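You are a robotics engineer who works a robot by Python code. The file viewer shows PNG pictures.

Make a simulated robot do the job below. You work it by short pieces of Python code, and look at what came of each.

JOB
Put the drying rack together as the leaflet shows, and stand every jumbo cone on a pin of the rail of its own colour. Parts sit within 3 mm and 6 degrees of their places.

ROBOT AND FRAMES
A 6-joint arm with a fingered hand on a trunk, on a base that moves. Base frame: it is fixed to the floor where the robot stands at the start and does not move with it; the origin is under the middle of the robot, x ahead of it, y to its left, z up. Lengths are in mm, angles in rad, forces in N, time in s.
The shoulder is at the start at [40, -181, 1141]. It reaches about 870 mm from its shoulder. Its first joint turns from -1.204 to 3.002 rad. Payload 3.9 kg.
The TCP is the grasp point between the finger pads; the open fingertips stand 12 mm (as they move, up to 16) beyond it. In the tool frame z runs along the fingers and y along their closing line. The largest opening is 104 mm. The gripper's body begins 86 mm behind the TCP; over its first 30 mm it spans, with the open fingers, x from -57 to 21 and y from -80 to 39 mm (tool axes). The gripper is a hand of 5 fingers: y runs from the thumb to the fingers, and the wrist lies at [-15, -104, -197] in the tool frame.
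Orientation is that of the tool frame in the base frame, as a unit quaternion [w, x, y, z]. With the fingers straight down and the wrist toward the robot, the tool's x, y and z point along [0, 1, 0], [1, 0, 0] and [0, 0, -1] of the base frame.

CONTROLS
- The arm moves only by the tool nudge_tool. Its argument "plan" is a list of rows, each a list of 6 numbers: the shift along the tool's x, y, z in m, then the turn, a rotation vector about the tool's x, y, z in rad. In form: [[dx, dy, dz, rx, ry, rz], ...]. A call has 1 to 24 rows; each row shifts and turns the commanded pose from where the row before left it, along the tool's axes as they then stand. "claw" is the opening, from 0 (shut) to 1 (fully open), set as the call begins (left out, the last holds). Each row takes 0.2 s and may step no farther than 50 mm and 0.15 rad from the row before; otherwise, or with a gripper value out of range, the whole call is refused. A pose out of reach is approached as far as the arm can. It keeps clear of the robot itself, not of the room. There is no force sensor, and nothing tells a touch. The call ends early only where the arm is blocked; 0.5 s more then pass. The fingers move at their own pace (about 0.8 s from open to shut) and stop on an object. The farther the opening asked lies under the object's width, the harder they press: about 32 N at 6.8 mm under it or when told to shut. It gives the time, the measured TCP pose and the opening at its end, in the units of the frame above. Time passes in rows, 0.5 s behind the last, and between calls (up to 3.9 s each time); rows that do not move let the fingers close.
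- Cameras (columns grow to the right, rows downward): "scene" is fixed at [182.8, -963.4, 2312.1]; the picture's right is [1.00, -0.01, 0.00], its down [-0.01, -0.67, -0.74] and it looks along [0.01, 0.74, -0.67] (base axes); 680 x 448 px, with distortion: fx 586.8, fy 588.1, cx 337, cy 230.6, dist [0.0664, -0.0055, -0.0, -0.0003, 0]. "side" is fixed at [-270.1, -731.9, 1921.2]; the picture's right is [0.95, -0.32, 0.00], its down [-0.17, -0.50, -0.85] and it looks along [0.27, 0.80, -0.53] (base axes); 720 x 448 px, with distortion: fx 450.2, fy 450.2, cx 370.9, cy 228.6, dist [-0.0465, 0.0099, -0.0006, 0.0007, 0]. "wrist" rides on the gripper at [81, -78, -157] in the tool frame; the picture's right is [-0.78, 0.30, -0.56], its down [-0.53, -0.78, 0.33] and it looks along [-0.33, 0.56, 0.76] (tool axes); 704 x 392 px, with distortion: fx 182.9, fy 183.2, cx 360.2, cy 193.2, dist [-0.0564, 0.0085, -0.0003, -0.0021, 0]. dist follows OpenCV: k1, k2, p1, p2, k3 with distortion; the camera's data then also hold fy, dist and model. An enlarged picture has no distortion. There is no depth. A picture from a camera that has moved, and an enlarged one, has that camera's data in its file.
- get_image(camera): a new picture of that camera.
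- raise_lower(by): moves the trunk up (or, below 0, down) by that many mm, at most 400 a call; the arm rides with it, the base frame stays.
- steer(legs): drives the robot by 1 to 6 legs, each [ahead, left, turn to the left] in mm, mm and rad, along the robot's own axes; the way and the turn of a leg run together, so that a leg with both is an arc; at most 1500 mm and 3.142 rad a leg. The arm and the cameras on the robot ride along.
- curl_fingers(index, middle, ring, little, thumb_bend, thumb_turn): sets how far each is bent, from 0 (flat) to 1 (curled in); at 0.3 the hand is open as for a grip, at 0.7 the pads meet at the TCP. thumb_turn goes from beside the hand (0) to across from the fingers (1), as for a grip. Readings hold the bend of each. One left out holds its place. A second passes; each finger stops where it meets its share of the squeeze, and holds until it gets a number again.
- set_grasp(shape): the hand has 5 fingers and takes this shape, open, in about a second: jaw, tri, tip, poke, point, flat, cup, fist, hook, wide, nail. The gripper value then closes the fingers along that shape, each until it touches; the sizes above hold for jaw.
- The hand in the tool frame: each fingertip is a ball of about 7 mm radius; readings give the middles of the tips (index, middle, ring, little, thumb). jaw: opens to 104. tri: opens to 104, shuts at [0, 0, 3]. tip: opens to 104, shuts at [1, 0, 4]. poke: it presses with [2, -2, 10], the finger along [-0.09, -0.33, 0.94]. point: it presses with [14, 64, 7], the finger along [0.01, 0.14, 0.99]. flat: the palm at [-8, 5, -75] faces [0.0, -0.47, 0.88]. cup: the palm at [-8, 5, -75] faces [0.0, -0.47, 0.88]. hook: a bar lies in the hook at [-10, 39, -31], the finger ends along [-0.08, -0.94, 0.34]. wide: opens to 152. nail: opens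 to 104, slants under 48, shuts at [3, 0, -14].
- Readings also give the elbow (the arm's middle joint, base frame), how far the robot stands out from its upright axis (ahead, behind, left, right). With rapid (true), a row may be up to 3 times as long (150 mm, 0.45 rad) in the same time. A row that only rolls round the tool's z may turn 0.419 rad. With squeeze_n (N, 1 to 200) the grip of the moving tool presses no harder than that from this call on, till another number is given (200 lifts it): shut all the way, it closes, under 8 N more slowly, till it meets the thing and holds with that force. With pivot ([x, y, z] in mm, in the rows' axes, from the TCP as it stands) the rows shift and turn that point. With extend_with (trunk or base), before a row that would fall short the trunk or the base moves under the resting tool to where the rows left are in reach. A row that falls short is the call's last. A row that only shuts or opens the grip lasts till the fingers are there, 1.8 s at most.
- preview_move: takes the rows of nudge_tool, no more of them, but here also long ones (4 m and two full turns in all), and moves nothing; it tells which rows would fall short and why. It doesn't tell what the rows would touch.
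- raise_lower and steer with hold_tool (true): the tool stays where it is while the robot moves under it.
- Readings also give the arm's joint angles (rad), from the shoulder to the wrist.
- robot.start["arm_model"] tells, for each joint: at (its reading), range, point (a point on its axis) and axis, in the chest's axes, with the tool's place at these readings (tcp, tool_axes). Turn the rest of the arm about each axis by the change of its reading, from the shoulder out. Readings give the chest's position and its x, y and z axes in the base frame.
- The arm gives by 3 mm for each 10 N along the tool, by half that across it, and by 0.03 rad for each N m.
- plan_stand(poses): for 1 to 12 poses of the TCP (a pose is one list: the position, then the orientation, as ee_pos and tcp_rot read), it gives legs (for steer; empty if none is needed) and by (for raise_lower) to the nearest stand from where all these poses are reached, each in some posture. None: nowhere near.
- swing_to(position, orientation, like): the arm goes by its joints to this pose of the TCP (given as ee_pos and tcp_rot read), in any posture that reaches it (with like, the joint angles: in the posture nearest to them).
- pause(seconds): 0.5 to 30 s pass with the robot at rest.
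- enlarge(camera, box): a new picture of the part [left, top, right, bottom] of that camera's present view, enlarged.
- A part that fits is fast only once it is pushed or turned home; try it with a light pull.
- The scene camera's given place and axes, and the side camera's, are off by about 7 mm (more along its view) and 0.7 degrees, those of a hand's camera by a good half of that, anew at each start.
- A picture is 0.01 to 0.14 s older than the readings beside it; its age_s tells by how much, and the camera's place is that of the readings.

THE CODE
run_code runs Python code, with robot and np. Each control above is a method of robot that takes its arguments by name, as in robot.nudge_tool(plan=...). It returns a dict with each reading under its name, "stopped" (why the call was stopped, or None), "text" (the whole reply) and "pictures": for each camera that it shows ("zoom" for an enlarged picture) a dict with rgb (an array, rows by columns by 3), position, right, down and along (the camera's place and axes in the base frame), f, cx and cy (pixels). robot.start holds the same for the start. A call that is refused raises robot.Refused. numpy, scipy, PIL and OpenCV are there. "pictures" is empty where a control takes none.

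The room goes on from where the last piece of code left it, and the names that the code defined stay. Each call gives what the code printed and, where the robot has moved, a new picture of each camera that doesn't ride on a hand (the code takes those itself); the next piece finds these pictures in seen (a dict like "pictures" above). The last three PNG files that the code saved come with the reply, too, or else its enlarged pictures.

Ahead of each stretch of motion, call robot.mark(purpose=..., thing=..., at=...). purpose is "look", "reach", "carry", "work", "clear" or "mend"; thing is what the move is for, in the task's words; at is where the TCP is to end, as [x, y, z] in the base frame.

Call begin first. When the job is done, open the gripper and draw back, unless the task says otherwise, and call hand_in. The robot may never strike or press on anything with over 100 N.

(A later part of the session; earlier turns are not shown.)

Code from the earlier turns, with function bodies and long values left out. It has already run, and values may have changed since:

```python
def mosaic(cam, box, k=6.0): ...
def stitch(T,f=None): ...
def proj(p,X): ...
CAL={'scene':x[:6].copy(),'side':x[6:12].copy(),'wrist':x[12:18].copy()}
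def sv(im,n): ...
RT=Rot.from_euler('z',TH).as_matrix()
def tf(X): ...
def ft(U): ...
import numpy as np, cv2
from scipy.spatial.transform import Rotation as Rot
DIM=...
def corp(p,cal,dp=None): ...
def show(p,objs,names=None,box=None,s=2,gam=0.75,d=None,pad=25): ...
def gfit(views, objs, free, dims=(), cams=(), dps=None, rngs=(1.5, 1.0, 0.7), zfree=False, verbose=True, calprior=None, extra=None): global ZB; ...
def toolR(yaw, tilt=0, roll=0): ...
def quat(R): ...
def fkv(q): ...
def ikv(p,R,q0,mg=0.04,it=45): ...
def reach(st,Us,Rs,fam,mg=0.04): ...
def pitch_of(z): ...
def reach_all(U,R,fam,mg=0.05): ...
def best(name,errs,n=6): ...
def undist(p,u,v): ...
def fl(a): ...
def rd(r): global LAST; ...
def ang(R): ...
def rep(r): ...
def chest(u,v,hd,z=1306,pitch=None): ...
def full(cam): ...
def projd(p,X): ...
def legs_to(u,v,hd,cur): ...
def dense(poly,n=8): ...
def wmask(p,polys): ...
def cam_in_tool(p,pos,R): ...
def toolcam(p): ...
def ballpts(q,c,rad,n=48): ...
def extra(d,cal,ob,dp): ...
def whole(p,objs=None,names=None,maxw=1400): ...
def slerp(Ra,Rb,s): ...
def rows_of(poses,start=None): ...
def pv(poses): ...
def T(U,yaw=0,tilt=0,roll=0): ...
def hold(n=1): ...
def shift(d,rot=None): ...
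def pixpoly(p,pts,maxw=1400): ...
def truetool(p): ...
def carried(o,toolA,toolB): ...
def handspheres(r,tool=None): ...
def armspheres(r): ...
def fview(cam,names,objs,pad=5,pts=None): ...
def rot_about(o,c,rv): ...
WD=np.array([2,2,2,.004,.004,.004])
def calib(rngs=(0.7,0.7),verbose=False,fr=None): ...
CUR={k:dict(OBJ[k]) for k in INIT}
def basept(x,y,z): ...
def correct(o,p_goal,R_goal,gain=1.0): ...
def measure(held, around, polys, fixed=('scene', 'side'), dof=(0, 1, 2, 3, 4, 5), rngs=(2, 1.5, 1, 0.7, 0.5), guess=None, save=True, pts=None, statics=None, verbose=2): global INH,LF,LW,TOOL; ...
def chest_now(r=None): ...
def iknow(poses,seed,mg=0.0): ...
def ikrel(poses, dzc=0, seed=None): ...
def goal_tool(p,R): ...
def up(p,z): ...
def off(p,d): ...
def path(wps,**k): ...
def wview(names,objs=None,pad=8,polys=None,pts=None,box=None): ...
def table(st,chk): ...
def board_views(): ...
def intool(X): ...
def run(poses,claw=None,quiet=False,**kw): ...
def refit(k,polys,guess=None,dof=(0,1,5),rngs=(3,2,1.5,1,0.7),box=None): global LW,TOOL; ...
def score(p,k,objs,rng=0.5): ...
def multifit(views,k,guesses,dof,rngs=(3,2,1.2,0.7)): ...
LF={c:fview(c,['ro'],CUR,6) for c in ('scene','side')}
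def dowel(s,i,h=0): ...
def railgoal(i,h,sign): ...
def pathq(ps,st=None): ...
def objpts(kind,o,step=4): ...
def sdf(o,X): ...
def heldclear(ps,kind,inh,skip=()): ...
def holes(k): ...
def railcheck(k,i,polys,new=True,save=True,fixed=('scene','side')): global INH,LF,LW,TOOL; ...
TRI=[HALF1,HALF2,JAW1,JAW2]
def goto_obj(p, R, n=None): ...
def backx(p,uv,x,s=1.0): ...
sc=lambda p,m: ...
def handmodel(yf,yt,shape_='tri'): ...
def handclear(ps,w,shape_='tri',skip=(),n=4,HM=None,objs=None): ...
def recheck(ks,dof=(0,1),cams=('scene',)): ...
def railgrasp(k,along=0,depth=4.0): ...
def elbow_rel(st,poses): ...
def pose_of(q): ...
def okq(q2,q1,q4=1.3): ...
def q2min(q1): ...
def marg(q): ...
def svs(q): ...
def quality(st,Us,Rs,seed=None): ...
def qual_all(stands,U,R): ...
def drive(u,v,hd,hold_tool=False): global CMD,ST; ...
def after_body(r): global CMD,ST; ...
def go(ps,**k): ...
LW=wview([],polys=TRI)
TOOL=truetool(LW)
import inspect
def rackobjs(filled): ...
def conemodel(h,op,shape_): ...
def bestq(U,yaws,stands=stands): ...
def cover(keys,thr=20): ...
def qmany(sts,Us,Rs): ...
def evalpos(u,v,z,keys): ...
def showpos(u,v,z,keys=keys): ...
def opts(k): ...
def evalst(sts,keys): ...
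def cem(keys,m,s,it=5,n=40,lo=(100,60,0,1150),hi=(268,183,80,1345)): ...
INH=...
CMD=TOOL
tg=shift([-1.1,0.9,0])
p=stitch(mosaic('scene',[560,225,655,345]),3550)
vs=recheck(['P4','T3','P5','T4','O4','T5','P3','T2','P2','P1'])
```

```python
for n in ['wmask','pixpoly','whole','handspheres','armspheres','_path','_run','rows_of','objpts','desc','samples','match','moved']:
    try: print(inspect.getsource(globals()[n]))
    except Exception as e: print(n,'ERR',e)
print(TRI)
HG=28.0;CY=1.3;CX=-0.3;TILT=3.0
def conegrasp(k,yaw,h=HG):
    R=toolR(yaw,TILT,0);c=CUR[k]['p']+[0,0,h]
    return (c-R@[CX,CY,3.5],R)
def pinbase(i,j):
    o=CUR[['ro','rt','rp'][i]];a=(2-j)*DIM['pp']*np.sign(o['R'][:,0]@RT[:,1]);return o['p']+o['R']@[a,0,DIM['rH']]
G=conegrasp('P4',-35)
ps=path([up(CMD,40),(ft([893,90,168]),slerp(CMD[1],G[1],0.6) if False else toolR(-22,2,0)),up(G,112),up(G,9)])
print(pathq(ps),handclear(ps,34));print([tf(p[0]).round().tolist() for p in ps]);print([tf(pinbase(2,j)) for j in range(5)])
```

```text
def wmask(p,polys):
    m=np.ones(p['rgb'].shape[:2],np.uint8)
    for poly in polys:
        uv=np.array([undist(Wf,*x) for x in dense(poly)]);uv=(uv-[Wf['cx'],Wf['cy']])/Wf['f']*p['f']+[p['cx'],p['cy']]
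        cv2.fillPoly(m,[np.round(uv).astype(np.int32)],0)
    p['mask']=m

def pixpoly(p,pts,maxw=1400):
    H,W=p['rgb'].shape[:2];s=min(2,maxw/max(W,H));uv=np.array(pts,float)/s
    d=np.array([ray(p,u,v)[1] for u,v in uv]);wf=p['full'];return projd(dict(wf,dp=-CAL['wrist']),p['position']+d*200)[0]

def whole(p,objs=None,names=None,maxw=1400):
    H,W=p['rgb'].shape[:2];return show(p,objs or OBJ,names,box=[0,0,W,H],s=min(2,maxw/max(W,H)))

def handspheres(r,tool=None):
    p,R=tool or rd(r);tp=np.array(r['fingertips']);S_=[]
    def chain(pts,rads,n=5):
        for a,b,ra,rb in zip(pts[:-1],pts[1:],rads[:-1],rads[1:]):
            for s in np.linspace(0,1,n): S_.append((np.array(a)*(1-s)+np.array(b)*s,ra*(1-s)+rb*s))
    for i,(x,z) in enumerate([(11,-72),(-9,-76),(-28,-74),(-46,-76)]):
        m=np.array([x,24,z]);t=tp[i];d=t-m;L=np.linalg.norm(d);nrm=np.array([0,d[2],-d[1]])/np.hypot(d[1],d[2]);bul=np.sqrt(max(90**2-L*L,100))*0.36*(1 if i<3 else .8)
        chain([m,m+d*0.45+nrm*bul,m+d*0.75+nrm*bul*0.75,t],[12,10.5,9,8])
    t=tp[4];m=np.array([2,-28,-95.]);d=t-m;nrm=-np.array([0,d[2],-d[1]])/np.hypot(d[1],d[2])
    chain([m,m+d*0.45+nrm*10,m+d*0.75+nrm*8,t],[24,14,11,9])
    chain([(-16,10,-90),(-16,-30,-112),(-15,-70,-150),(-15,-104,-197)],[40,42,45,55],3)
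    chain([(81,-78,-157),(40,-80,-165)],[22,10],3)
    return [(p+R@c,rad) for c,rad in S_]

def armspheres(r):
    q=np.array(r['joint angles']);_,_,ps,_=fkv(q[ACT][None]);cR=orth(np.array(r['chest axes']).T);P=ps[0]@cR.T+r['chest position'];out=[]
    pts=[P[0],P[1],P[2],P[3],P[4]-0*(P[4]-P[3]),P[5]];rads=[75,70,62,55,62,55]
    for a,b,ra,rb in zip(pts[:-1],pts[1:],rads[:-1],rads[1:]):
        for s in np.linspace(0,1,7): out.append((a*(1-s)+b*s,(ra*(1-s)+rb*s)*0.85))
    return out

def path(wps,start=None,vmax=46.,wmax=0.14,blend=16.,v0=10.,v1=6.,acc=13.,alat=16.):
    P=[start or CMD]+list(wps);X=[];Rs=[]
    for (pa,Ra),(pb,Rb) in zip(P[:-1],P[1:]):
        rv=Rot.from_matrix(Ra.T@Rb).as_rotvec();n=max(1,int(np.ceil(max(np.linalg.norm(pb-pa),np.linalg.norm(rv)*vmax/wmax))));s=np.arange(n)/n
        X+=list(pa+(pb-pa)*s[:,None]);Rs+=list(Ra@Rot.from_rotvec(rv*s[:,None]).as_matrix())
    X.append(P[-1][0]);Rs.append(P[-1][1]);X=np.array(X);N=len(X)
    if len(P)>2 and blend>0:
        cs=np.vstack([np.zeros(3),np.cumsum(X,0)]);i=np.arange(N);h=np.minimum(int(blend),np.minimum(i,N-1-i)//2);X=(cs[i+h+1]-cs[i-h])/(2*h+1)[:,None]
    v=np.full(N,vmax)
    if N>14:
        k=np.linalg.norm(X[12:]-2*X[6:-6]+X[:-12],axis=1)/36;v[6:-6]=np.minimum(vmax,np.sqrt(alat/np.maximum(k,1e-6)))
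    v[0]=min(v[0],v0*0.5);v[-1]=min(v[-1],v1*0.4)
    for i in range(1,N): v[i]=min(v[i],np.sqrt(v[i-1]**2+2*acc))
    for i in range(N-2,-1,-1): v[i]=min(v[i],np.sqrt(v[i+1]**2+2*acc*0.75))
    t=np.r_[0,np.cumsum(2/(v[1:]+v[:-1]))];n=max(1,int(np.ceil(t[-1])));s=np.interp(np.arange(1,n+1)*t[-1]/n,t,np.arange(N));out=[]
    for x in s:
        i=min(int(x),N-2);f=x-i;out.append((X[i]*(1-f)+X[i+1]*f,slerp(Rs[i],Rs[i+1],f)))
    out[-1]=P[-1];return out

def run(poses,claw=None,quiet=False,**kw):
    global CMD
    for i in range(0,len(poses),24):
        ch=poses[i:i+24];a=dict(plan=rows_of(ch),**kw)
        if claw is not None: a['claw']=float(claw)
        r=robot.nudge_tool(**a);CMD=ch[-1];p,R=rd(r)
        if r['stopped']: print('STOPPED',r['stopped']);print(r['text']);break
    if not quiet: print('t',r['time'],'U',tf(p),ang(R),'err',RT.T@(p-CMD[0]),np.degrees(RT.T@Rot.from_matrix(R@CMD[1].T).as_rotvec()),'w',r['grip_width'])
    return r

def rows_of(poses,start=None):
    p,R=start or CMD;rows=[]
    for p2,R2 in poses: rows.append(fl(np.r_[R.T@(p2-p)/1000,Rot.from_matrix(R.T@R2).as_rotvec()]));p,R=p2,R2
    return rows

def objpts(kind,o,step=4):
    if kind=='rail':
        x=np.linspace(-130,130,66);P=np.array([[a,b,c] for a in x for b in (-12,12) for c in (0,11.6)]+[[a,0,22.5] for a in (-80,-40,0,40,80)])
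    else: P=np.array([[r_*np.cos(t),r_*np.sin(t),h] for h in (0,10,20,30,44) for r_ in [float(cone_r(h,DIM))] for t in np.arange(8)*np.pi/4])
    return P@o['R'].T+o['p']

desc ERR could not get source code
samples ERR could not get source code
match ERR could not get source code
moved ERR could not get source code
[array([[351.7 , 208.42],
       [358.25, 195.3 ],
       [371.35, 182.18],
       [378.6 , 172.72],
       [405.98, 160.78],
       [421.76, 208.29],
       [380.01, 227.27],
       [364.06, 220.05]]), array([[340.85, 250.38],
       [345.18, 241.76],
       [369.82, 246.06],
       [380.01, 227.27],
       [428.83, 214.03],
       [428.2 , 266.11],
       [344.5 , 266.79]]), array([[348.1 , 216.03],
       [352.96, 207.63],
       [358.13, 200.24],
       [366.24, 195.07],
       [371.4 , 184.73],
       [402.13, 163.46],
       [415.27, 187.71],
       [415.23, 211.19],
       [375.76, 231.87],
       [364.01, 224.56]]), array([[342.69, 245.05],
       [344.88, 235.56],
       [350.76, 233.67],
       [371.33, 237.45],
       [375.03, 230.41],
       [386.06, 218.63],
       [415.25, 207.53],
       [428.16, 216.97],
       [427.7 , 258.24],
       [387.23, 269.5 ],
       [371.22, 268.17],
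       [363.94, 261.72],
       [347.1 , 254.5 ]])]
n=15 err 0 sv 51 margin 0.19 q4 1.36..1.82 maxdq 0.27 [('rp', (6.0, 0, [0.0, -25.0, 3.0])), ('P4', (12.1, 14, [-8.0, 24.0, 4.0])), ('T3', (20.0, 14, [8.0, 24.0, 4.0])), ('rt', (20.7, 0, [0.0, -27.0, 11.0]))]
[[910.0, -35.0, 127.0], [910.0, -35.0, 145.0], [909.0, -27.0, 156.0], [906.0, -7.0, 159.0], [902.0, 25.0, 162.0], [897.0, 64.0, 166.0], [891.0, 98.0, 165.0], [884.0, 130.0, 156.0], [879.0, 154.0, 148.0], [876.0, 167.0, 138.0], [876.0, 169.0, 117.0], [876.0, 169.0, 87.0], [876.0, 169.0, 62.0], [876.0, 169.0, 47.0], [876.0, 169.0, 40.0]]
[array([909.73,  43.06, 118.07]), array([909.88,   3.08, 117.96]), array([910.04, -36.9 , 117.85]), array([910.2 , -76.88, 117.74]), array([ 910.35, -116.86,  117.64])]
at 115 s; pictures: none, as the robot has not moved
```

```python
robot.mark(purpose='clear',thing='pink rail',at=fl(up(CMD,42)[0]))
r=run(hold(2),claw=0.33)
refit('rp',TRI,dof=(0,1,2,3,5));CMD=TOOL
ps=path([up(CMD,44),(ft([893,90,168]),toolR(-22,2,0)),up(G,112),up(G,9)])
robot.mark(purpose='reach',thing='pink cone',at=fl(G[0]))
r=go(ps,claw=0.31)
refit('P4',TRI,dof=(0,1))
print('tool-G',RT.T@(TOOL[0]-G[0]), r['fingertips'])
sv(whole(LW,CUR,maxw=1400),'a.png')
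p=fview('scene',['P4'],CUR,14);sv(whole(p,CUR,maxw=900),'b.png')
```

```text
t 116.1 U [909.73 -37.3  113.61] [1.21 1.71 0.6 ] err [-0.48 -2.46 -2.61] [ 0.14 -0.06  0.06] w 32.9
rp [909.72, -36.5, 106.27, 90.07, -0.08, -0.39] sd [0.29, 0.09, 0.62, 0.37, 0.17] [('wr', 106, 121)]
n 114 med 0.36 inl 0.93
tool [908.94 -35.68 115.3 ] [1.23 1.73 0.6 ] vs cmd [-1.27 -0.84 -0.92]
t 119.5 U [877.96 168.31  39.11] [-35.01   2.67  -0.14] err [ 2.21 -0.94 -1.32] [ 0.07  0.35 -0.02] w 31.3
P4 [876.75, 168.21, 0.0, 0.0, 0.0, 0.0] sd [0.09, 0.13] [('wr', 44, 46)]
n 46 med 0.57 inl 0.96
tool [877.43 170.18  39.75] [-34.97   2.77  -0.18] vs cmd [ 1.67  0.92 -0.67]
tool-G [1.67 0.92 8.33] [[8.7, 24.0, 5.0], [-8.7, 23.1, 3.9], [-25.5, -6.9, -55.3], [-37.5, -8.1, -61.3], [0.4, -24.2, 3.1]]
at 120 s; pictures: scene, side, a.png, b.png
```

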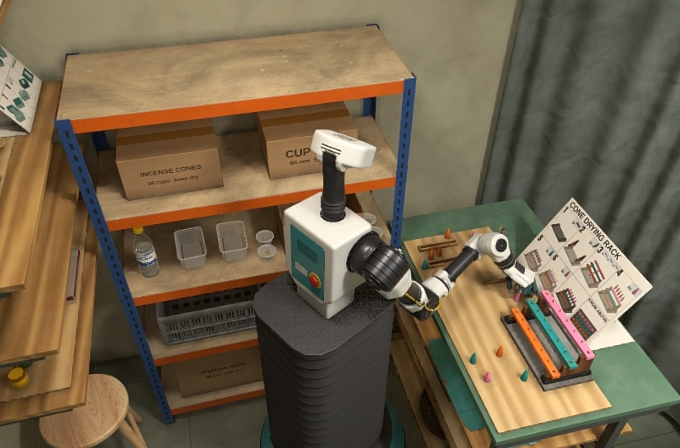

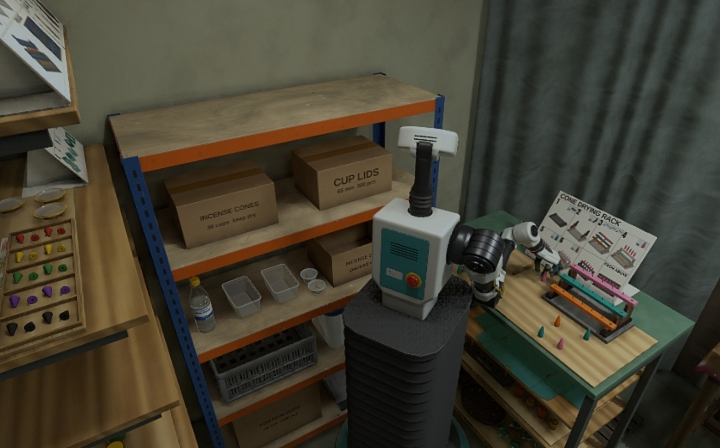

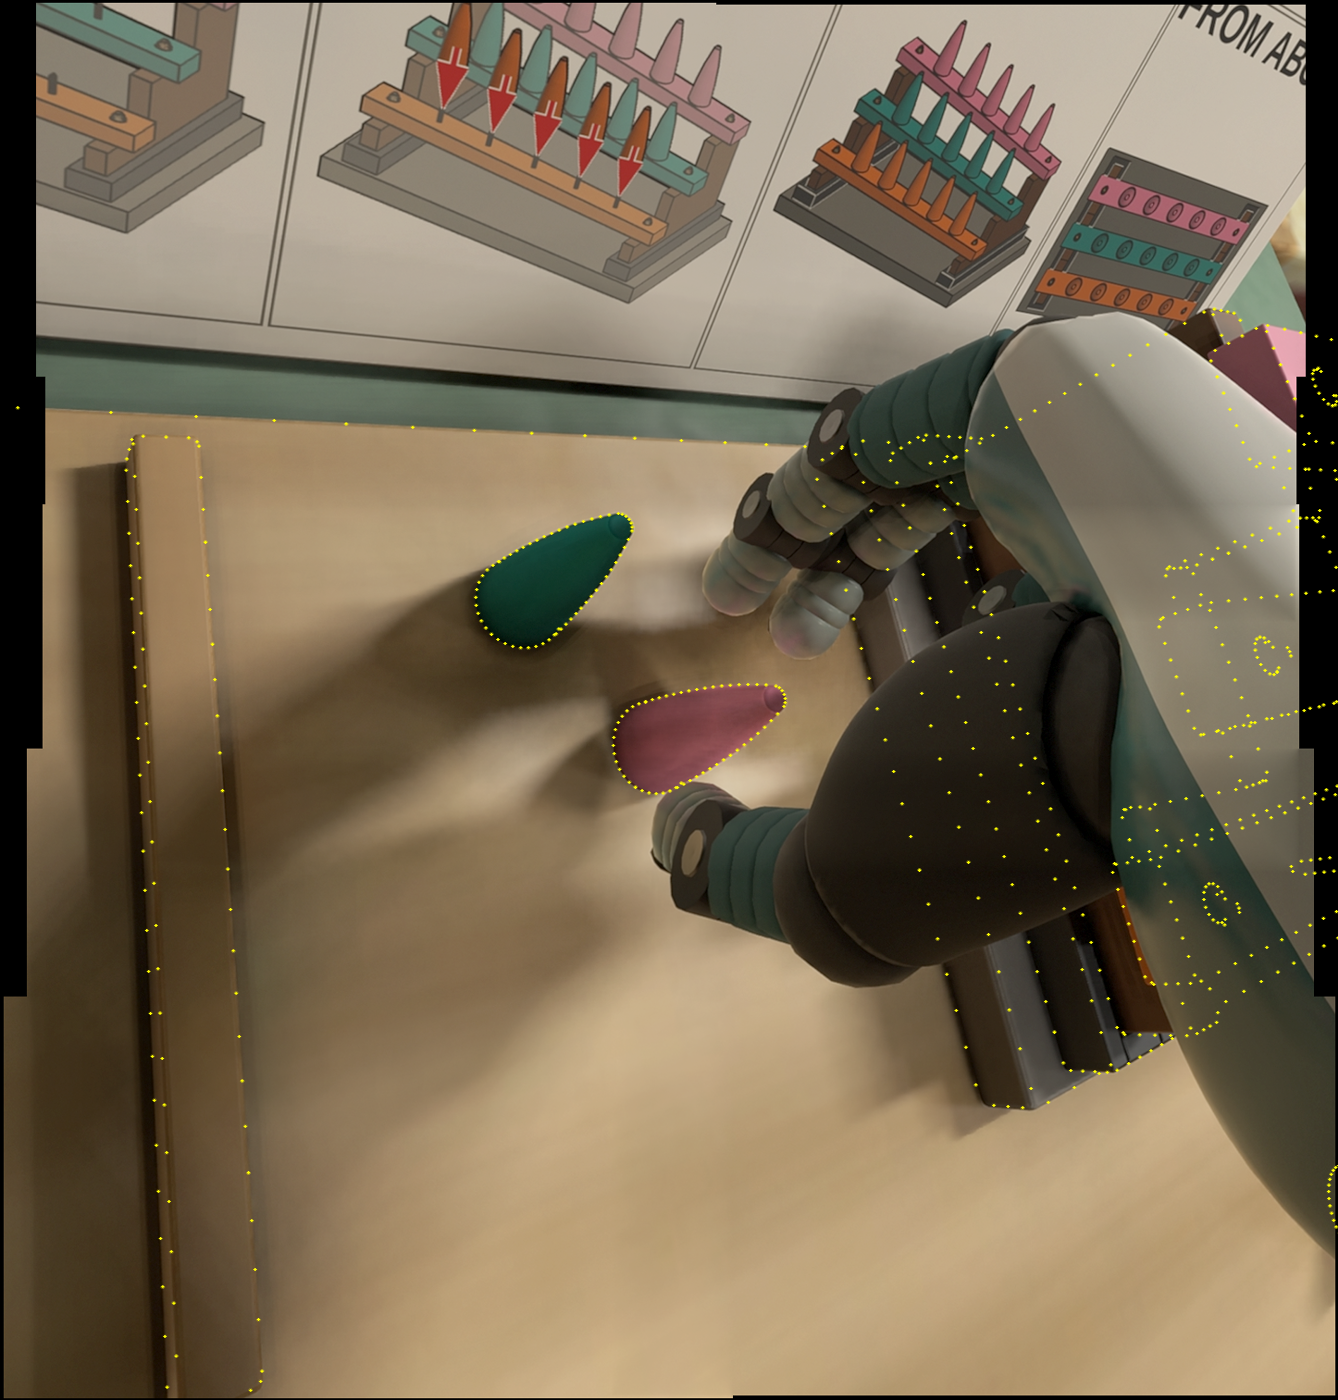

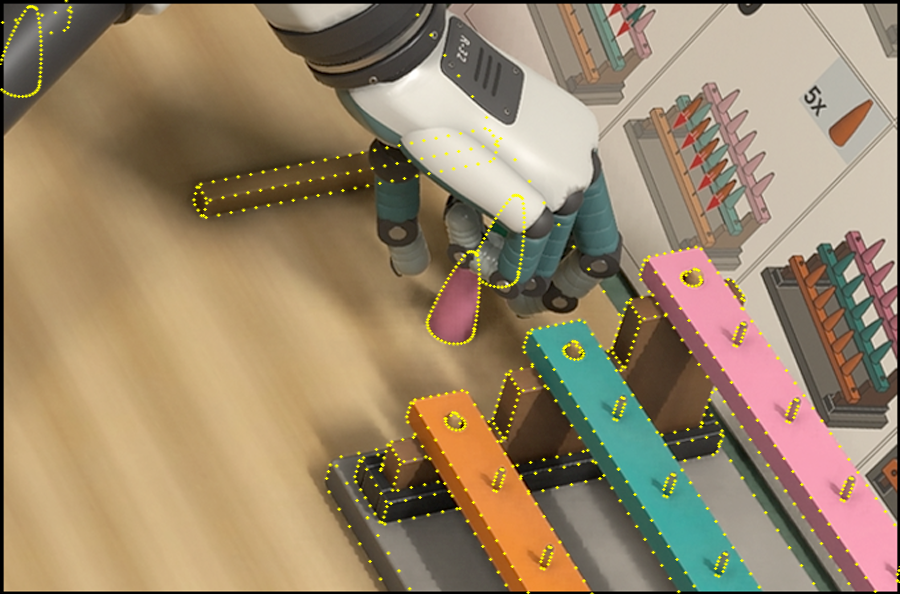

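```python
G=conegrasp('P4',-35)
tg=(CMD[0]+G[0]-TOOL[0],CMD[1])
print(handclear([G],31))
r=run([up(tg,3.5),up(tg,0.3)])
refit('P4',TRI,dof=(0,1));print('tool-G',RT.T@(TOOL[0]-G[0]),'cone in tool',TOOL[1].T@(CUR['P4']['p']+[0,0,HG]-TOOL[0]))
if np.linalg.norm((TOOL[0]-G[0])[:2])<1.5:
    r=run(hold(1),claw=0,squeeze_n=7);print(r['fingertips'],r['bend'])
    LW=wview([],polys=TRI);sv(whole(LW,CUR,maxw=1400),'a.png')
    p=fview('scene',['P4'],CUR,8);sv(whole(p,CUR,maxw=900),'b.png')
    p=fview('side',['P4'],CUR,8);sv(whole(p,CUR,maxw=900),'c.png')
```

```text
[('P4', (9.0, 0, [-8.0, 22.0, 4.0])), ('board', (15.8, 0, [0.0, -26.0, 11.0])), ('T3', (18.0, 0, [8.0, 22.0, 4.0])), ('rt', (21.0, 0, [-46.0, 19.0, -62.0]))]
t 120.2 U [876.16 167.6   31.41] [-35.01   2.6   -0.24] err [ 2.13 -0.78 -0.99] [ 0.03  0.46 -0.02] w 31.3
P4 [876.77, 168.26, 0.0, 0.0, 0.0, 0.0] sd [0.1, 0.15] [('wr', 37, 37)]
n 37 med 0.52 inl 1.0
tool [875.41 169.49  32.64] [-35.02   2.79  -0.18] vs cmd [1.38 1.11 0.23]
tool-G [-0.29  0.18  1.21] cone in tool [-0.22  1.6   4.72]
t 122.0 U [876.5  167.73  31.81] [-35.01   2.67  -0.14] err [ 2.46 -0.66 -0.59] [ 0.07  0.35 -0.02] w 4.3
[[9.7, 7.3, 5.0], [-8.7, 8.5, 3.5], [-24.0, -7.7, -61.3], [-35.0, -8.1, -66.6], [-0.3, -10.2, 3.6]] [0.69, 0.68, 0.99, 0.99, 0.67, 1.0]
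at 122 s; pictures: scene, side, a.png, b.png, c.png
```

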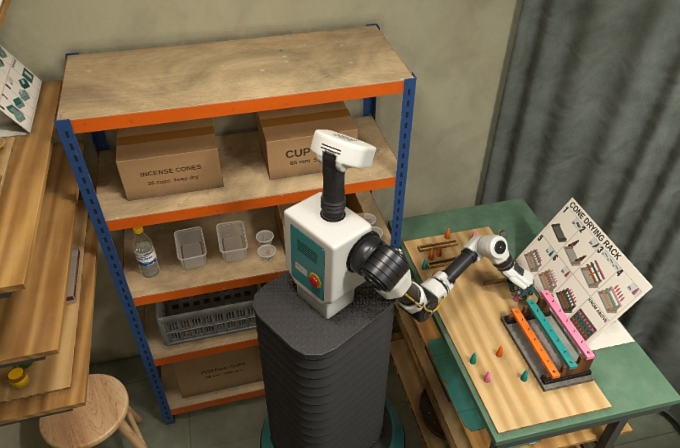

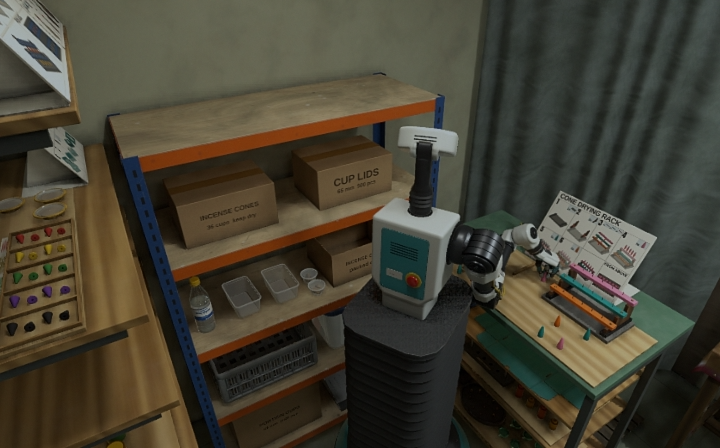

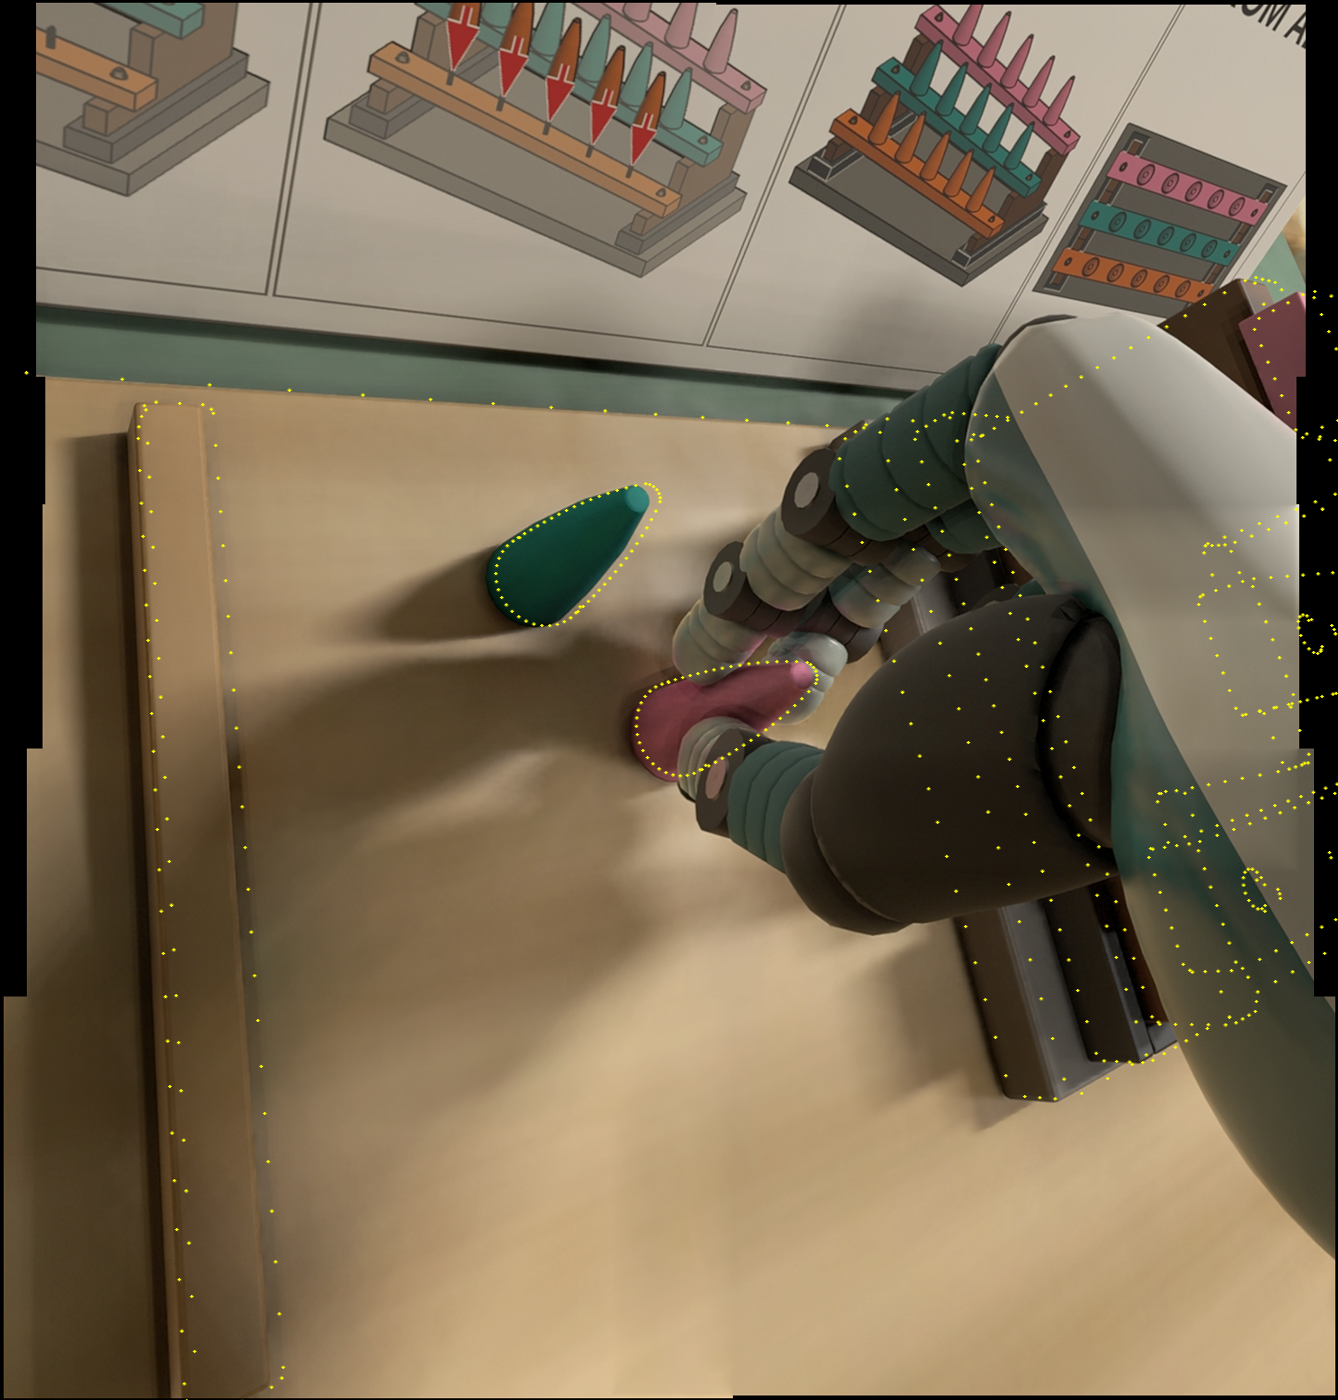

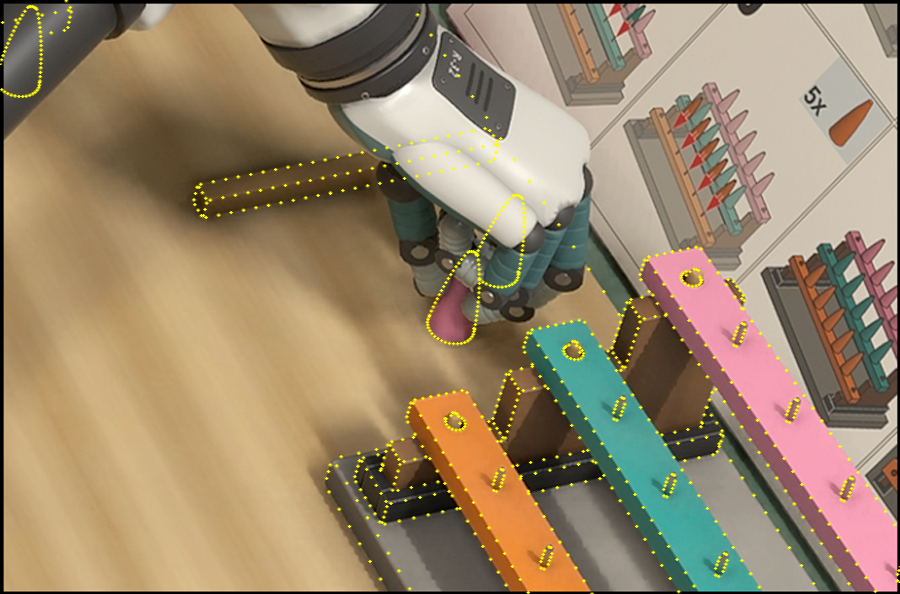

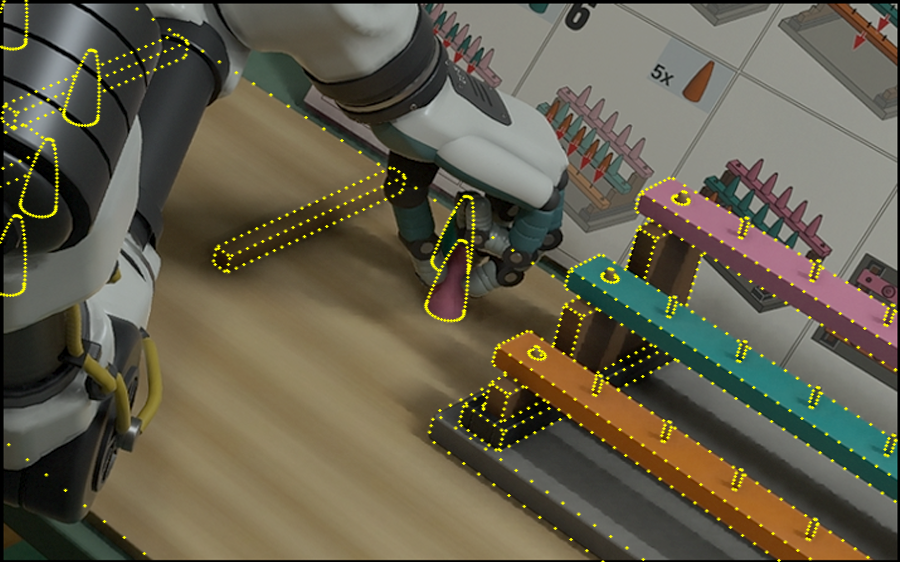

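```python
CM=[pixpoly(LW,[(666,640),(698,590),(712,538),(772,498),(788,448),(985,333),(1010,590),(900,640),(852,690),(838,642),(790,642),(760,657),(722,682),(690,686),(670,670)]),
    pixpoly(LW,[(673,765),(687,726),(715,710),(752,720),(772,734),(813,740),(828,700),(900,633),(1060,590),(1130,630),(1120,890),(900,942),(820,922),(775,877),(693,837),(673,792)])]
OM=[pixpoly(LW,[(695,580),(730,510),(750,470),(800,440),(825,385),(1005,322),(1010,590),(900,610),(860,640),(815,668),(770,650),(760,615),(715,620)]),
    pixpoly(LW,[(645,850),(655,798),(695,775),(750,800),(800,803),(828,720),(900,645),(1060,595),(1130,630),(1120,890),(900,990),(830,980),(780,948),(668,912)])]
def tiltof(o): z=RT.T@o['R'][:,2];return np.degrees(z[:2])
def conemeas(k,rail=None,first=True,fixed=('scene','side'),polys=None,inhand=True,save=True,rng0=(2.5,1.5,1,0.7),verbose=0):
    global LW,LF,TOOL,INH
    LW=wview([],polys=CM if polys is None else polys);st=[j for j in CUR if j!=k]
    if inhand: t0=truetool(LW);CUR[k]=dict(kind='cone',p=t0[0]+t0[1]@INH[0],R=t0[1]@INH[1])
    gfit([(LW,st)],CUR,{},dps={0:WD},rngs=(2.5,1.5,1,0.7),verbose=0);TOOL=truetool(LW)
    if inhand: CUR[k]=dict(kind='cone',p=TOOL[0]+TOOL[1]@INH[0],R=TOOL[1]@INH[1])
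    ks=[k]+([rail] if rail else [])
    LF={c:fview(c,ks,CUR,5) for c in fixed}
    gfit([(LW,[k])]+[(p,[k]) for p in LF.values()],CUR,{k:[0,1,2,3,4]},rngs=rng0,verbose=0 if rail else 2)
    if rail:
        gfit([(LW,None)]+[(p,ks) for p in LF.values()],CUR,{k:[0,1,2,3,4],rail:[0,1,5]},dps={0:WD},rngs=(1.0,0.7,0.5),verbose=2);TOOL=truetool(LW)
    INH=(TOOL[1].T@(CUR[k]['p']-TOOL[0]),TOOL[1].T@CUR[k]['R'])
    print('cone',tf(CUR[k]['p']),'tilt',tiltof(CUR[k]),'inhand',INH[0],INH[1][:,2],'tool-cmd',RT.T@(TOOL[0]-CMD[0]),'scores',[round(score(p,k,CUR),2) for p in [LW]+list(LF.values())])
    if save: conepics(k)
def conepics(k,W=420):
    ims=[]
    for p in [LW]+list(LF.values()):
        q=corp(p,CAL);c=proj(q,(CUR[k]['p']+[0,0,14])[None])[0];sc_=p['f']/np.linalg.norm(CUR[k]['p']-q['position']);h=42*sc_
        H_,W_=p['rgb'].shape[:2];box=[int(max(0,c[0]-h)),int(max(0,c[1]-h)),int(min(W_,c[0]+h)),int(min(H_,c[1]+h))]
        im=np.array(show(p,CUR,None,box=box,s=W/(2*h)));cv=np.zeros((W+2,W+2,3),np.uint8);im=im[:W+2,:W+2];cv[:im.shape[0],:im.shape[1]]=im[...,:3];ims.append(cv)
    sv(np.hstack(ims),'a.png')
INH=(TOOL[1].T@(CUR['P4']['p']-TOOL[0]),TOOL[1].T@CUR['P4']['R'])
conemeas('P4')
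```

```text
P4 [875.43, 167.86, 0.42, 0.06, 1.48, 1.08] sd [0.15, 0.16, 0.17, 0.39, 0.34] [('wr', 33, 39), ('sc', 27, 32), ('si', 37, 46)]
n 116 med 0.59 inl 0.84
cone [875.43 167.86   0.42] tilt [ 1.48 -1.08] inhand [-1.34 -0.32 31.7 ] [-0.    0.08 -1.  ] tool-cmd [ 1.22  1.36 -0.31] scores [0.79, 0.84, 0.7]
at 122 s; pictures: a.png
```

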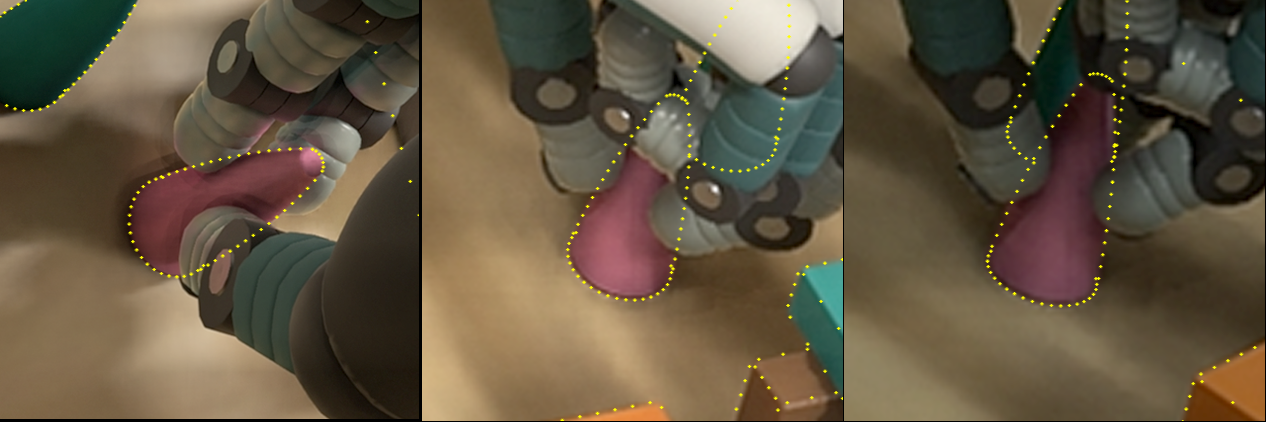

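```python
def align(a,b):
    c=np.cross(a,b);s=np.linalg.norm(c);return np.eye(3) if s<1e-9 else Rot.from_rotvec(c/s*np.arctan2(s,a@b)).as_matrix()
def conegoal(i,j,gap,yaw=None,R=None,frac=1.0):
    R=toolR(yaw,TILT,0) if R is None else R
    A_=align(R@INH[1][:,2],np.array([0,0,1.]));R=Rot.from_rotvec(Rot.from_matrix(A_).as_rotvec()*frac).as_matrix()@R
    return (pinbase(i,j)+[0,0,DIM['pH']+gap]-R@INH[0],R)
CMD=TOOL
hv=conegoal(2,0,5.5,-35)
ps=path([up(CMD,115),off(up(hv,12),[-8,50,4]),up(hv,10),hv])
print(pathq(ps),handclear(ps[1:],6,skip=('P4',)),heldclear(ps[1:],'cone',INH,skip=('P4',)));print([tf(p[0]).round().tolist() for p in ps])
robot.mark(purpose='carry',thing='pink cone',at=fl(up(hv,-16)[0]))
r=go(ps)
conemeas('P4','rp')
def offs(k,i,j):
    d=RT.T@(CUR[k]['p']-pinbase(i,j));print('cone-pin',d[:2].round(2),'above tip',round(d[2]-DIM['pH'],2),'above rail',round(d[2],2),'tilt',tiltof(CUR[k]).round(1));return d
d=offs('P4',2,0)
```

```text
n=12 err 0 sv 95 margin 0.19 q4 1.36..1.62 maxdq 0.08 [('rp', (24.2, 10, [0.0, -13.0, 11.0])), ('T3', (25.4, 0, [8.0, 10.0, 4.0])), ('rt', (26.4, 0, [-45.0, 17.0, -38.0])), ('sA', (35.7, 0, [-45.0, 17.0, -38.0]))] [('rp', (9.2, 10)), ('sA', (25.1, 10)), ('T3', (27.4, 0)), ('board', (31.8, 0))]
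[[875.0, 170.0, 42.0], [875.0, 170.0, 64.0], [875.0, 170.0, 96.0], [875.0, 170.0, 125.0], [876.0, 167.0, 144.0], [881.0, 152.0, 155.0], [890.0, 126.0, 168.0], [899.0, 99.0, 179.0], [904.0, 73.0, 179.0], [907.0, 54.0, 177.0], [909.0, 46.0, 172.0], [909.0, 46.0, 166.0]]
t 124.8 U [908.3   44.11 165.11] [-34.95   4.71   0.  ] err [-0.24 -1.82 -0.56] [ 0.13 -0.18  0.05] w 4.2
P4 [908.49, 44.07, 133.51, 0.13, -0.39, 1.3] sd [0.13, 0.14, 0.2, 0.32, 0.28] [('wr', 37, 40), ('sc', 23, 37), ('si', 38, 43)]
rp [909.79, -36.83, 106.27, 90.05, -0.08, -0.39] sd [0.05, 0.06, 0.03] [('wr', 65, 83), ('sc', 200, 229), ('si', 226, 236)]
dp 0 [1.08, 0.15, 0.58] [0.073, -0.038, -0.046]
n 1399 med 0.56 inl 0.86
cone [908.49  44.07 133.51] tilt [-0.39 -1.3 ] inhand [-0.41 -1.37 31.1 ] [-0.02  0.09 -1.  ] tool-cmd [-0.73 -0.86 -1.05] scores [0.93, 0.57, 0.75]
cone-pin [-1.15  0.96] above tip 4.96 above rail 15.59 tilt [-0.4 -1.3]
at 125 s; pictures: scene, side, a.png
```

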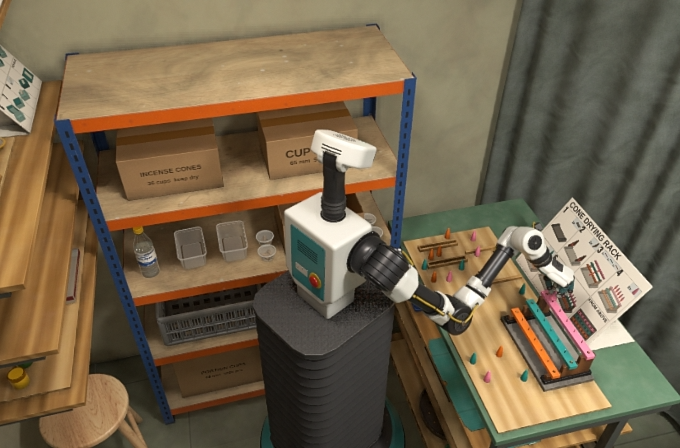

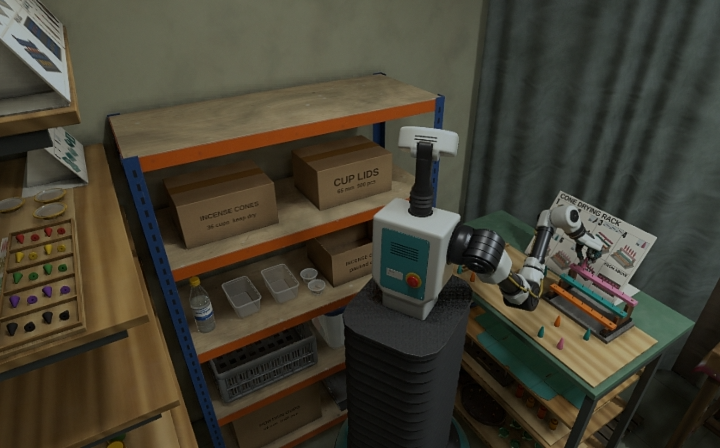

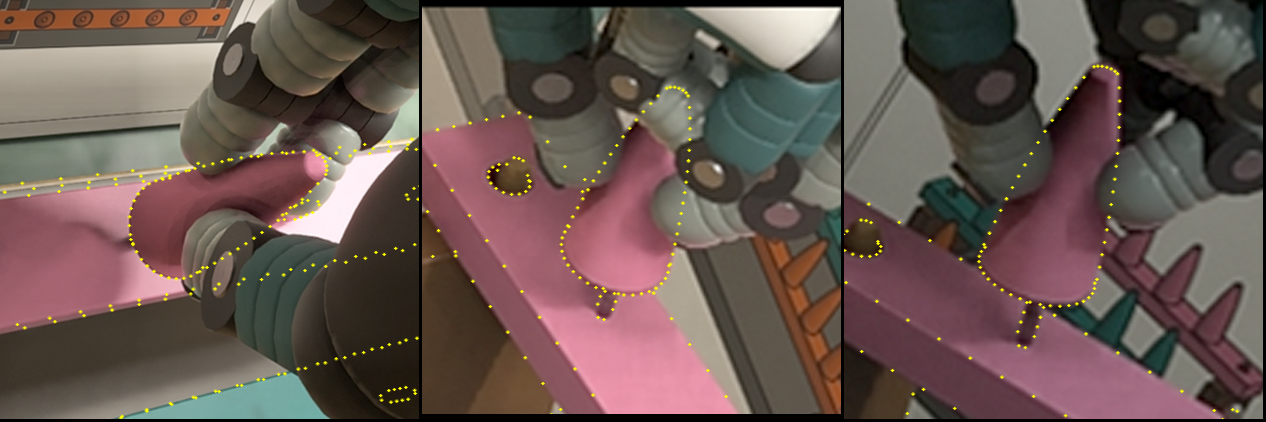

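```python
def fixto(k,i,j,gap,frac=1.0):
    g_=conegoal(i,j,gap,R=TOOL[1],frac=frac);return (CMD[0]+(g_[0]-TOOL[0]),g_[1]@TOOL[1].T@CMD[1])
robot.mark(purpose='work',thing='pink cone',at=fl(fixto('P4',2,0,-DIM['pH'])[0]))
tg=fixto('P4',2,0,1.5,frac=0)
r=run([up(tg,1.5),tg])
conemeas('P4','rp',rng0=(1.5,1,0.7));d=offs('P4',2,0)
```

```text
t 125.7 U [909.93  44.04 162.11] [-34.95   4.71   0.  ] err [ 0.23 -0.93 -0.11] [ 0.13 -0.18  0.05] w 4.7
P4 [910.31, 43.05, 129.87, 0.12, -0.26, 1.37] sd [0.16, 0.17, 0.19, 0.43, 0.33] [('wr', 26, 40), ('sc', 29, 36), ('si', 34, 39)]
rp [909.83, -36.79, 106.27, 90.07, -0.08, -0.39] sd [0.05, 0.06, 0.03] [('wr', 70, 82), ('sc', 197, 223), ('si', 222, 232)]
dp 0 [-0.82, -0.0, -0.03] [0.081, -0.083, -0.095]
n 1374 med 0.61 inl 0.85
cone [910.31  43.05 129.87] tilt [-0.25 -1.37] inhand [-0.4  -1.45 30.48] [-0.02  0.09 -1.  ] tool-cmd [ 0.05 -1.02 -1.85] scores [0.55, 0.58, 0.87]
cone-pin [ 0.64 -0.1 ] above tip 1.32 above rail 11.96 tilt [-0.3 -1.4]
at 126 s; pictures: scene, side, a.png
```

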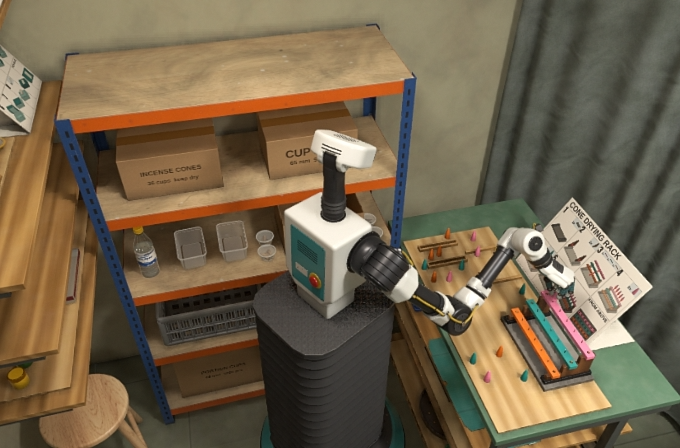

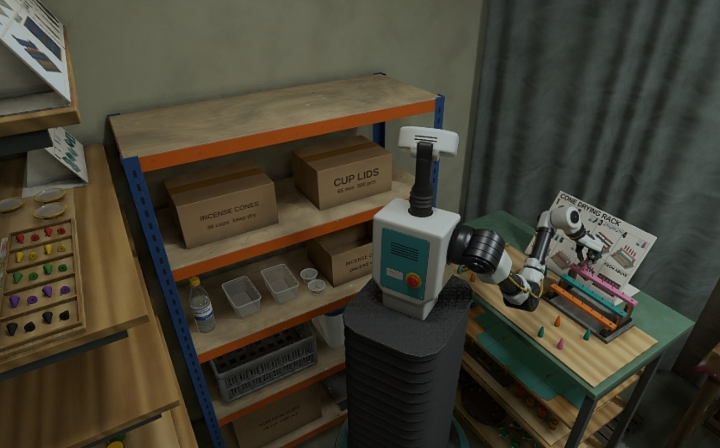

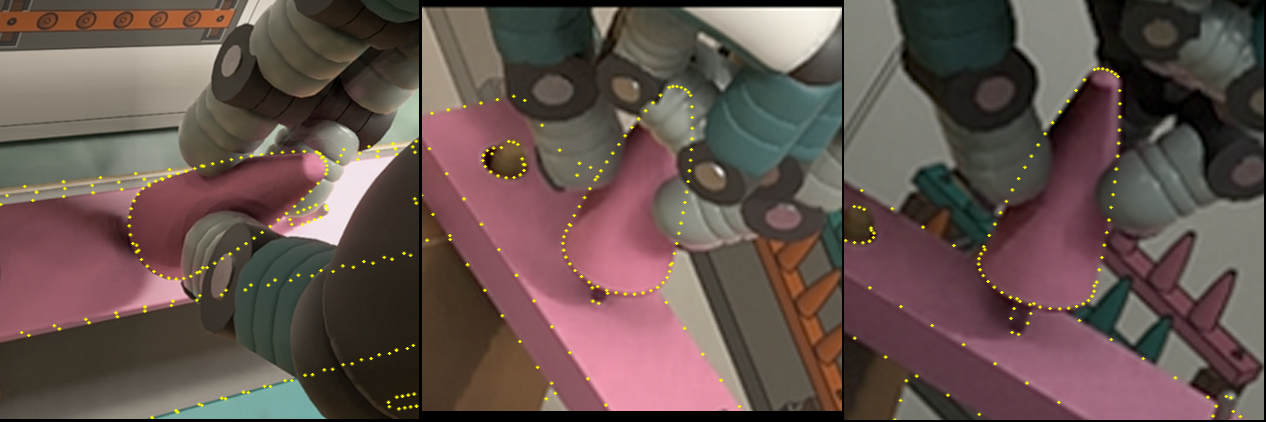

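```python
r=run([shift([-0.4,0.1,z]) for z in (-1.2,-3,-5)])
conemeas('P4','rp',rng0=(2.5,1.5,1,0.7));d=offs('P4',2,0);print(r['fingertips'])
```

```text
t 126.5 U [909.75  43.26 155.91] [-35.11   4.7    0.01] err [ 0.45 -1.81 -1.31] [ 0.14 -0.18 -0.11] w 4.7
P4 [909.64, 43.27, 125.55, 0.11, -0.35, 1.44] sd [0.18, 0.17, 0.17, 0.39, 0.34] [('wr', 24, 40), ('sc', 26, 34), ('si', 48, 48)]
rp [909.83, -36.77, 106.27, 90.07, -0.08, -0.39] sd [0.05, 0.06, 0.03] [('wr', 62, 78), ('sc', 192, 218), ('si', 216, 228)]
dp 0 [1.17, 0.3, -0.4] [0.113, -0.088, -0.068]
n 1355 med 0.65 inl 0.86
cone [909.64  43.27 125.55] tilt [-0.34 -1.44] inhand [-0.31 -1.47 30.4 ] [-0.02  0.09 -1.  ] tool-cmd [-0.25 -0.98 -1.24] scores [0.47, 0.65, 0.88]
cone-pin [-0.02  0.1 ] above tip -3.0 above rail 7.63 tilt [-0.3 -1.4]
[[9.7, 7.3, 5.0], [-9.1, 8.1, 4.3], [-24.5, -6.3, -65.3], [-37.2, -4.9, -70.9], [-0.2, -12.5, 3.0]]
at 127 s; pictures: scene, side, a.png
```

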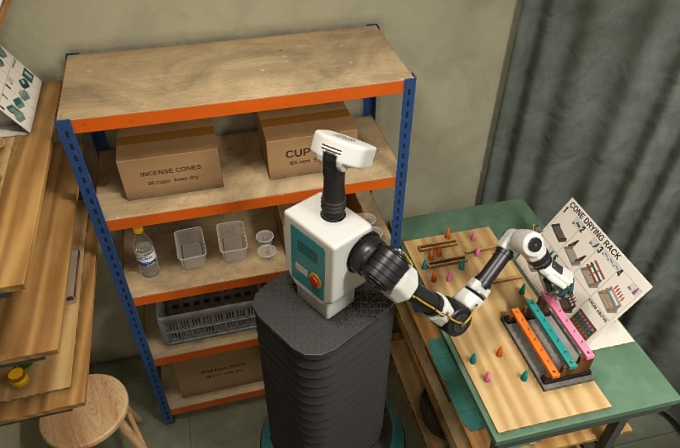

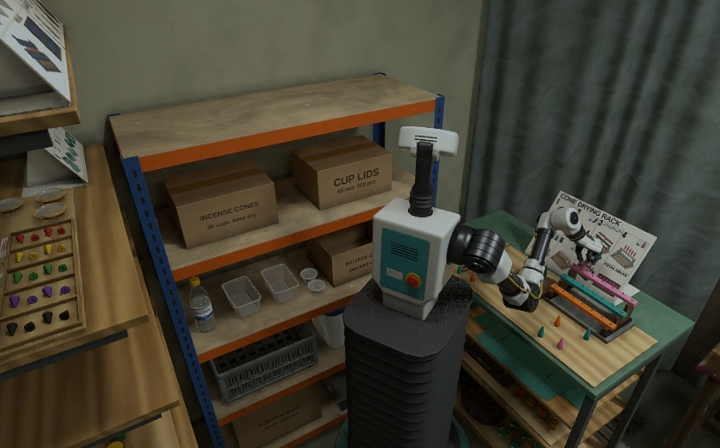

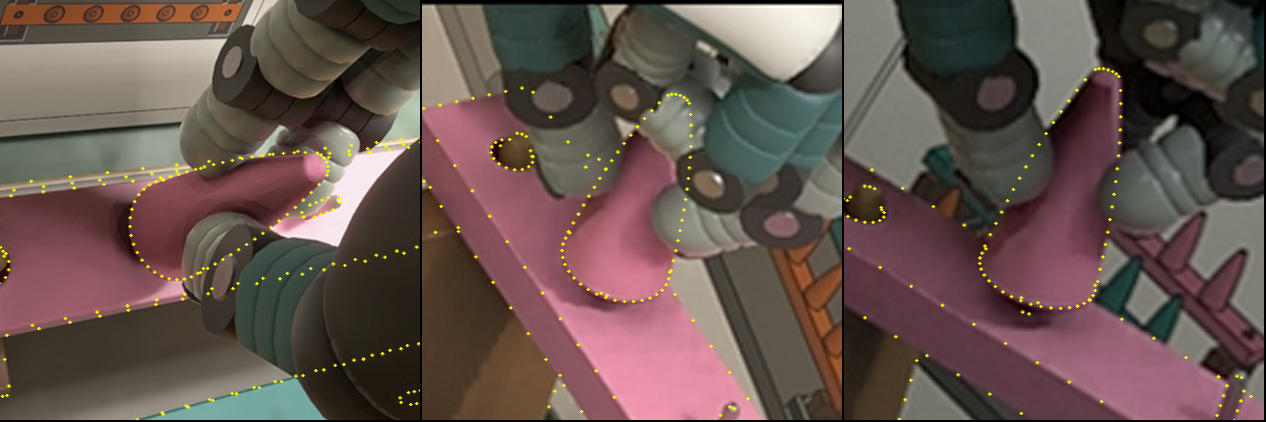

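```python
r=run([shift([0,0,z]) for z in (-2.5,-5.5,-7.5,-8.4)])
conemeas('P4','rp',rng0=(2.5,1.5,1,0.7));d=offs('P4',2,0);print(r['fingertips'])
```

```text
t 127.6 U [909.19  43.49 149.11] [-34.96   4.77   0.1 ] err [-0.11 -1.57  0.29] [ 0.17 -0.29  0.06] w 4.8
P4 [909.52, 42.58, 117.93, 0.1, -0.6, 0.59] sd [0.14, 0.15, 0.16, 0.34, 0.29] [('wr', 34, 39), ('sc', 28, 34), ('si', 38, 43)]
rp [909.83, -36.74, 106.27, 90.08, -0.08, -0.39] sd [0.05, 0.06, 0.03] [('wr', 65, 75), ('sc', 182, 207), ('si', 210, 223)]
dp 0 [0.58, 1.07, 0.87] [0.003, -0.066, -0.092]
n 1309 med 0.59 inl 0.88
cone [909.52  42.58 117.93] tilt [-0.6  -0.59] inhand [-0.76 -1.31 30.87] [-0.01  0.08 -1.  ] tool-cmd [-0.34 -1.18 -0.01] scores [0.85, 0.76, 0.84]
cone-pin [-0.11 -0.62] above tip -10.62 above rail 0.01 tilt [-0.6 -0.6]
[[9.7, 7.3, 5.0], [-9.1, 8.1, 4.3], [-24.5, -6.3, -65.3], [-37.2, -4.9, -70.9], [-0.2, -12.5, 3.0]]
at 128 s; pictures: scene, side, a.png
```

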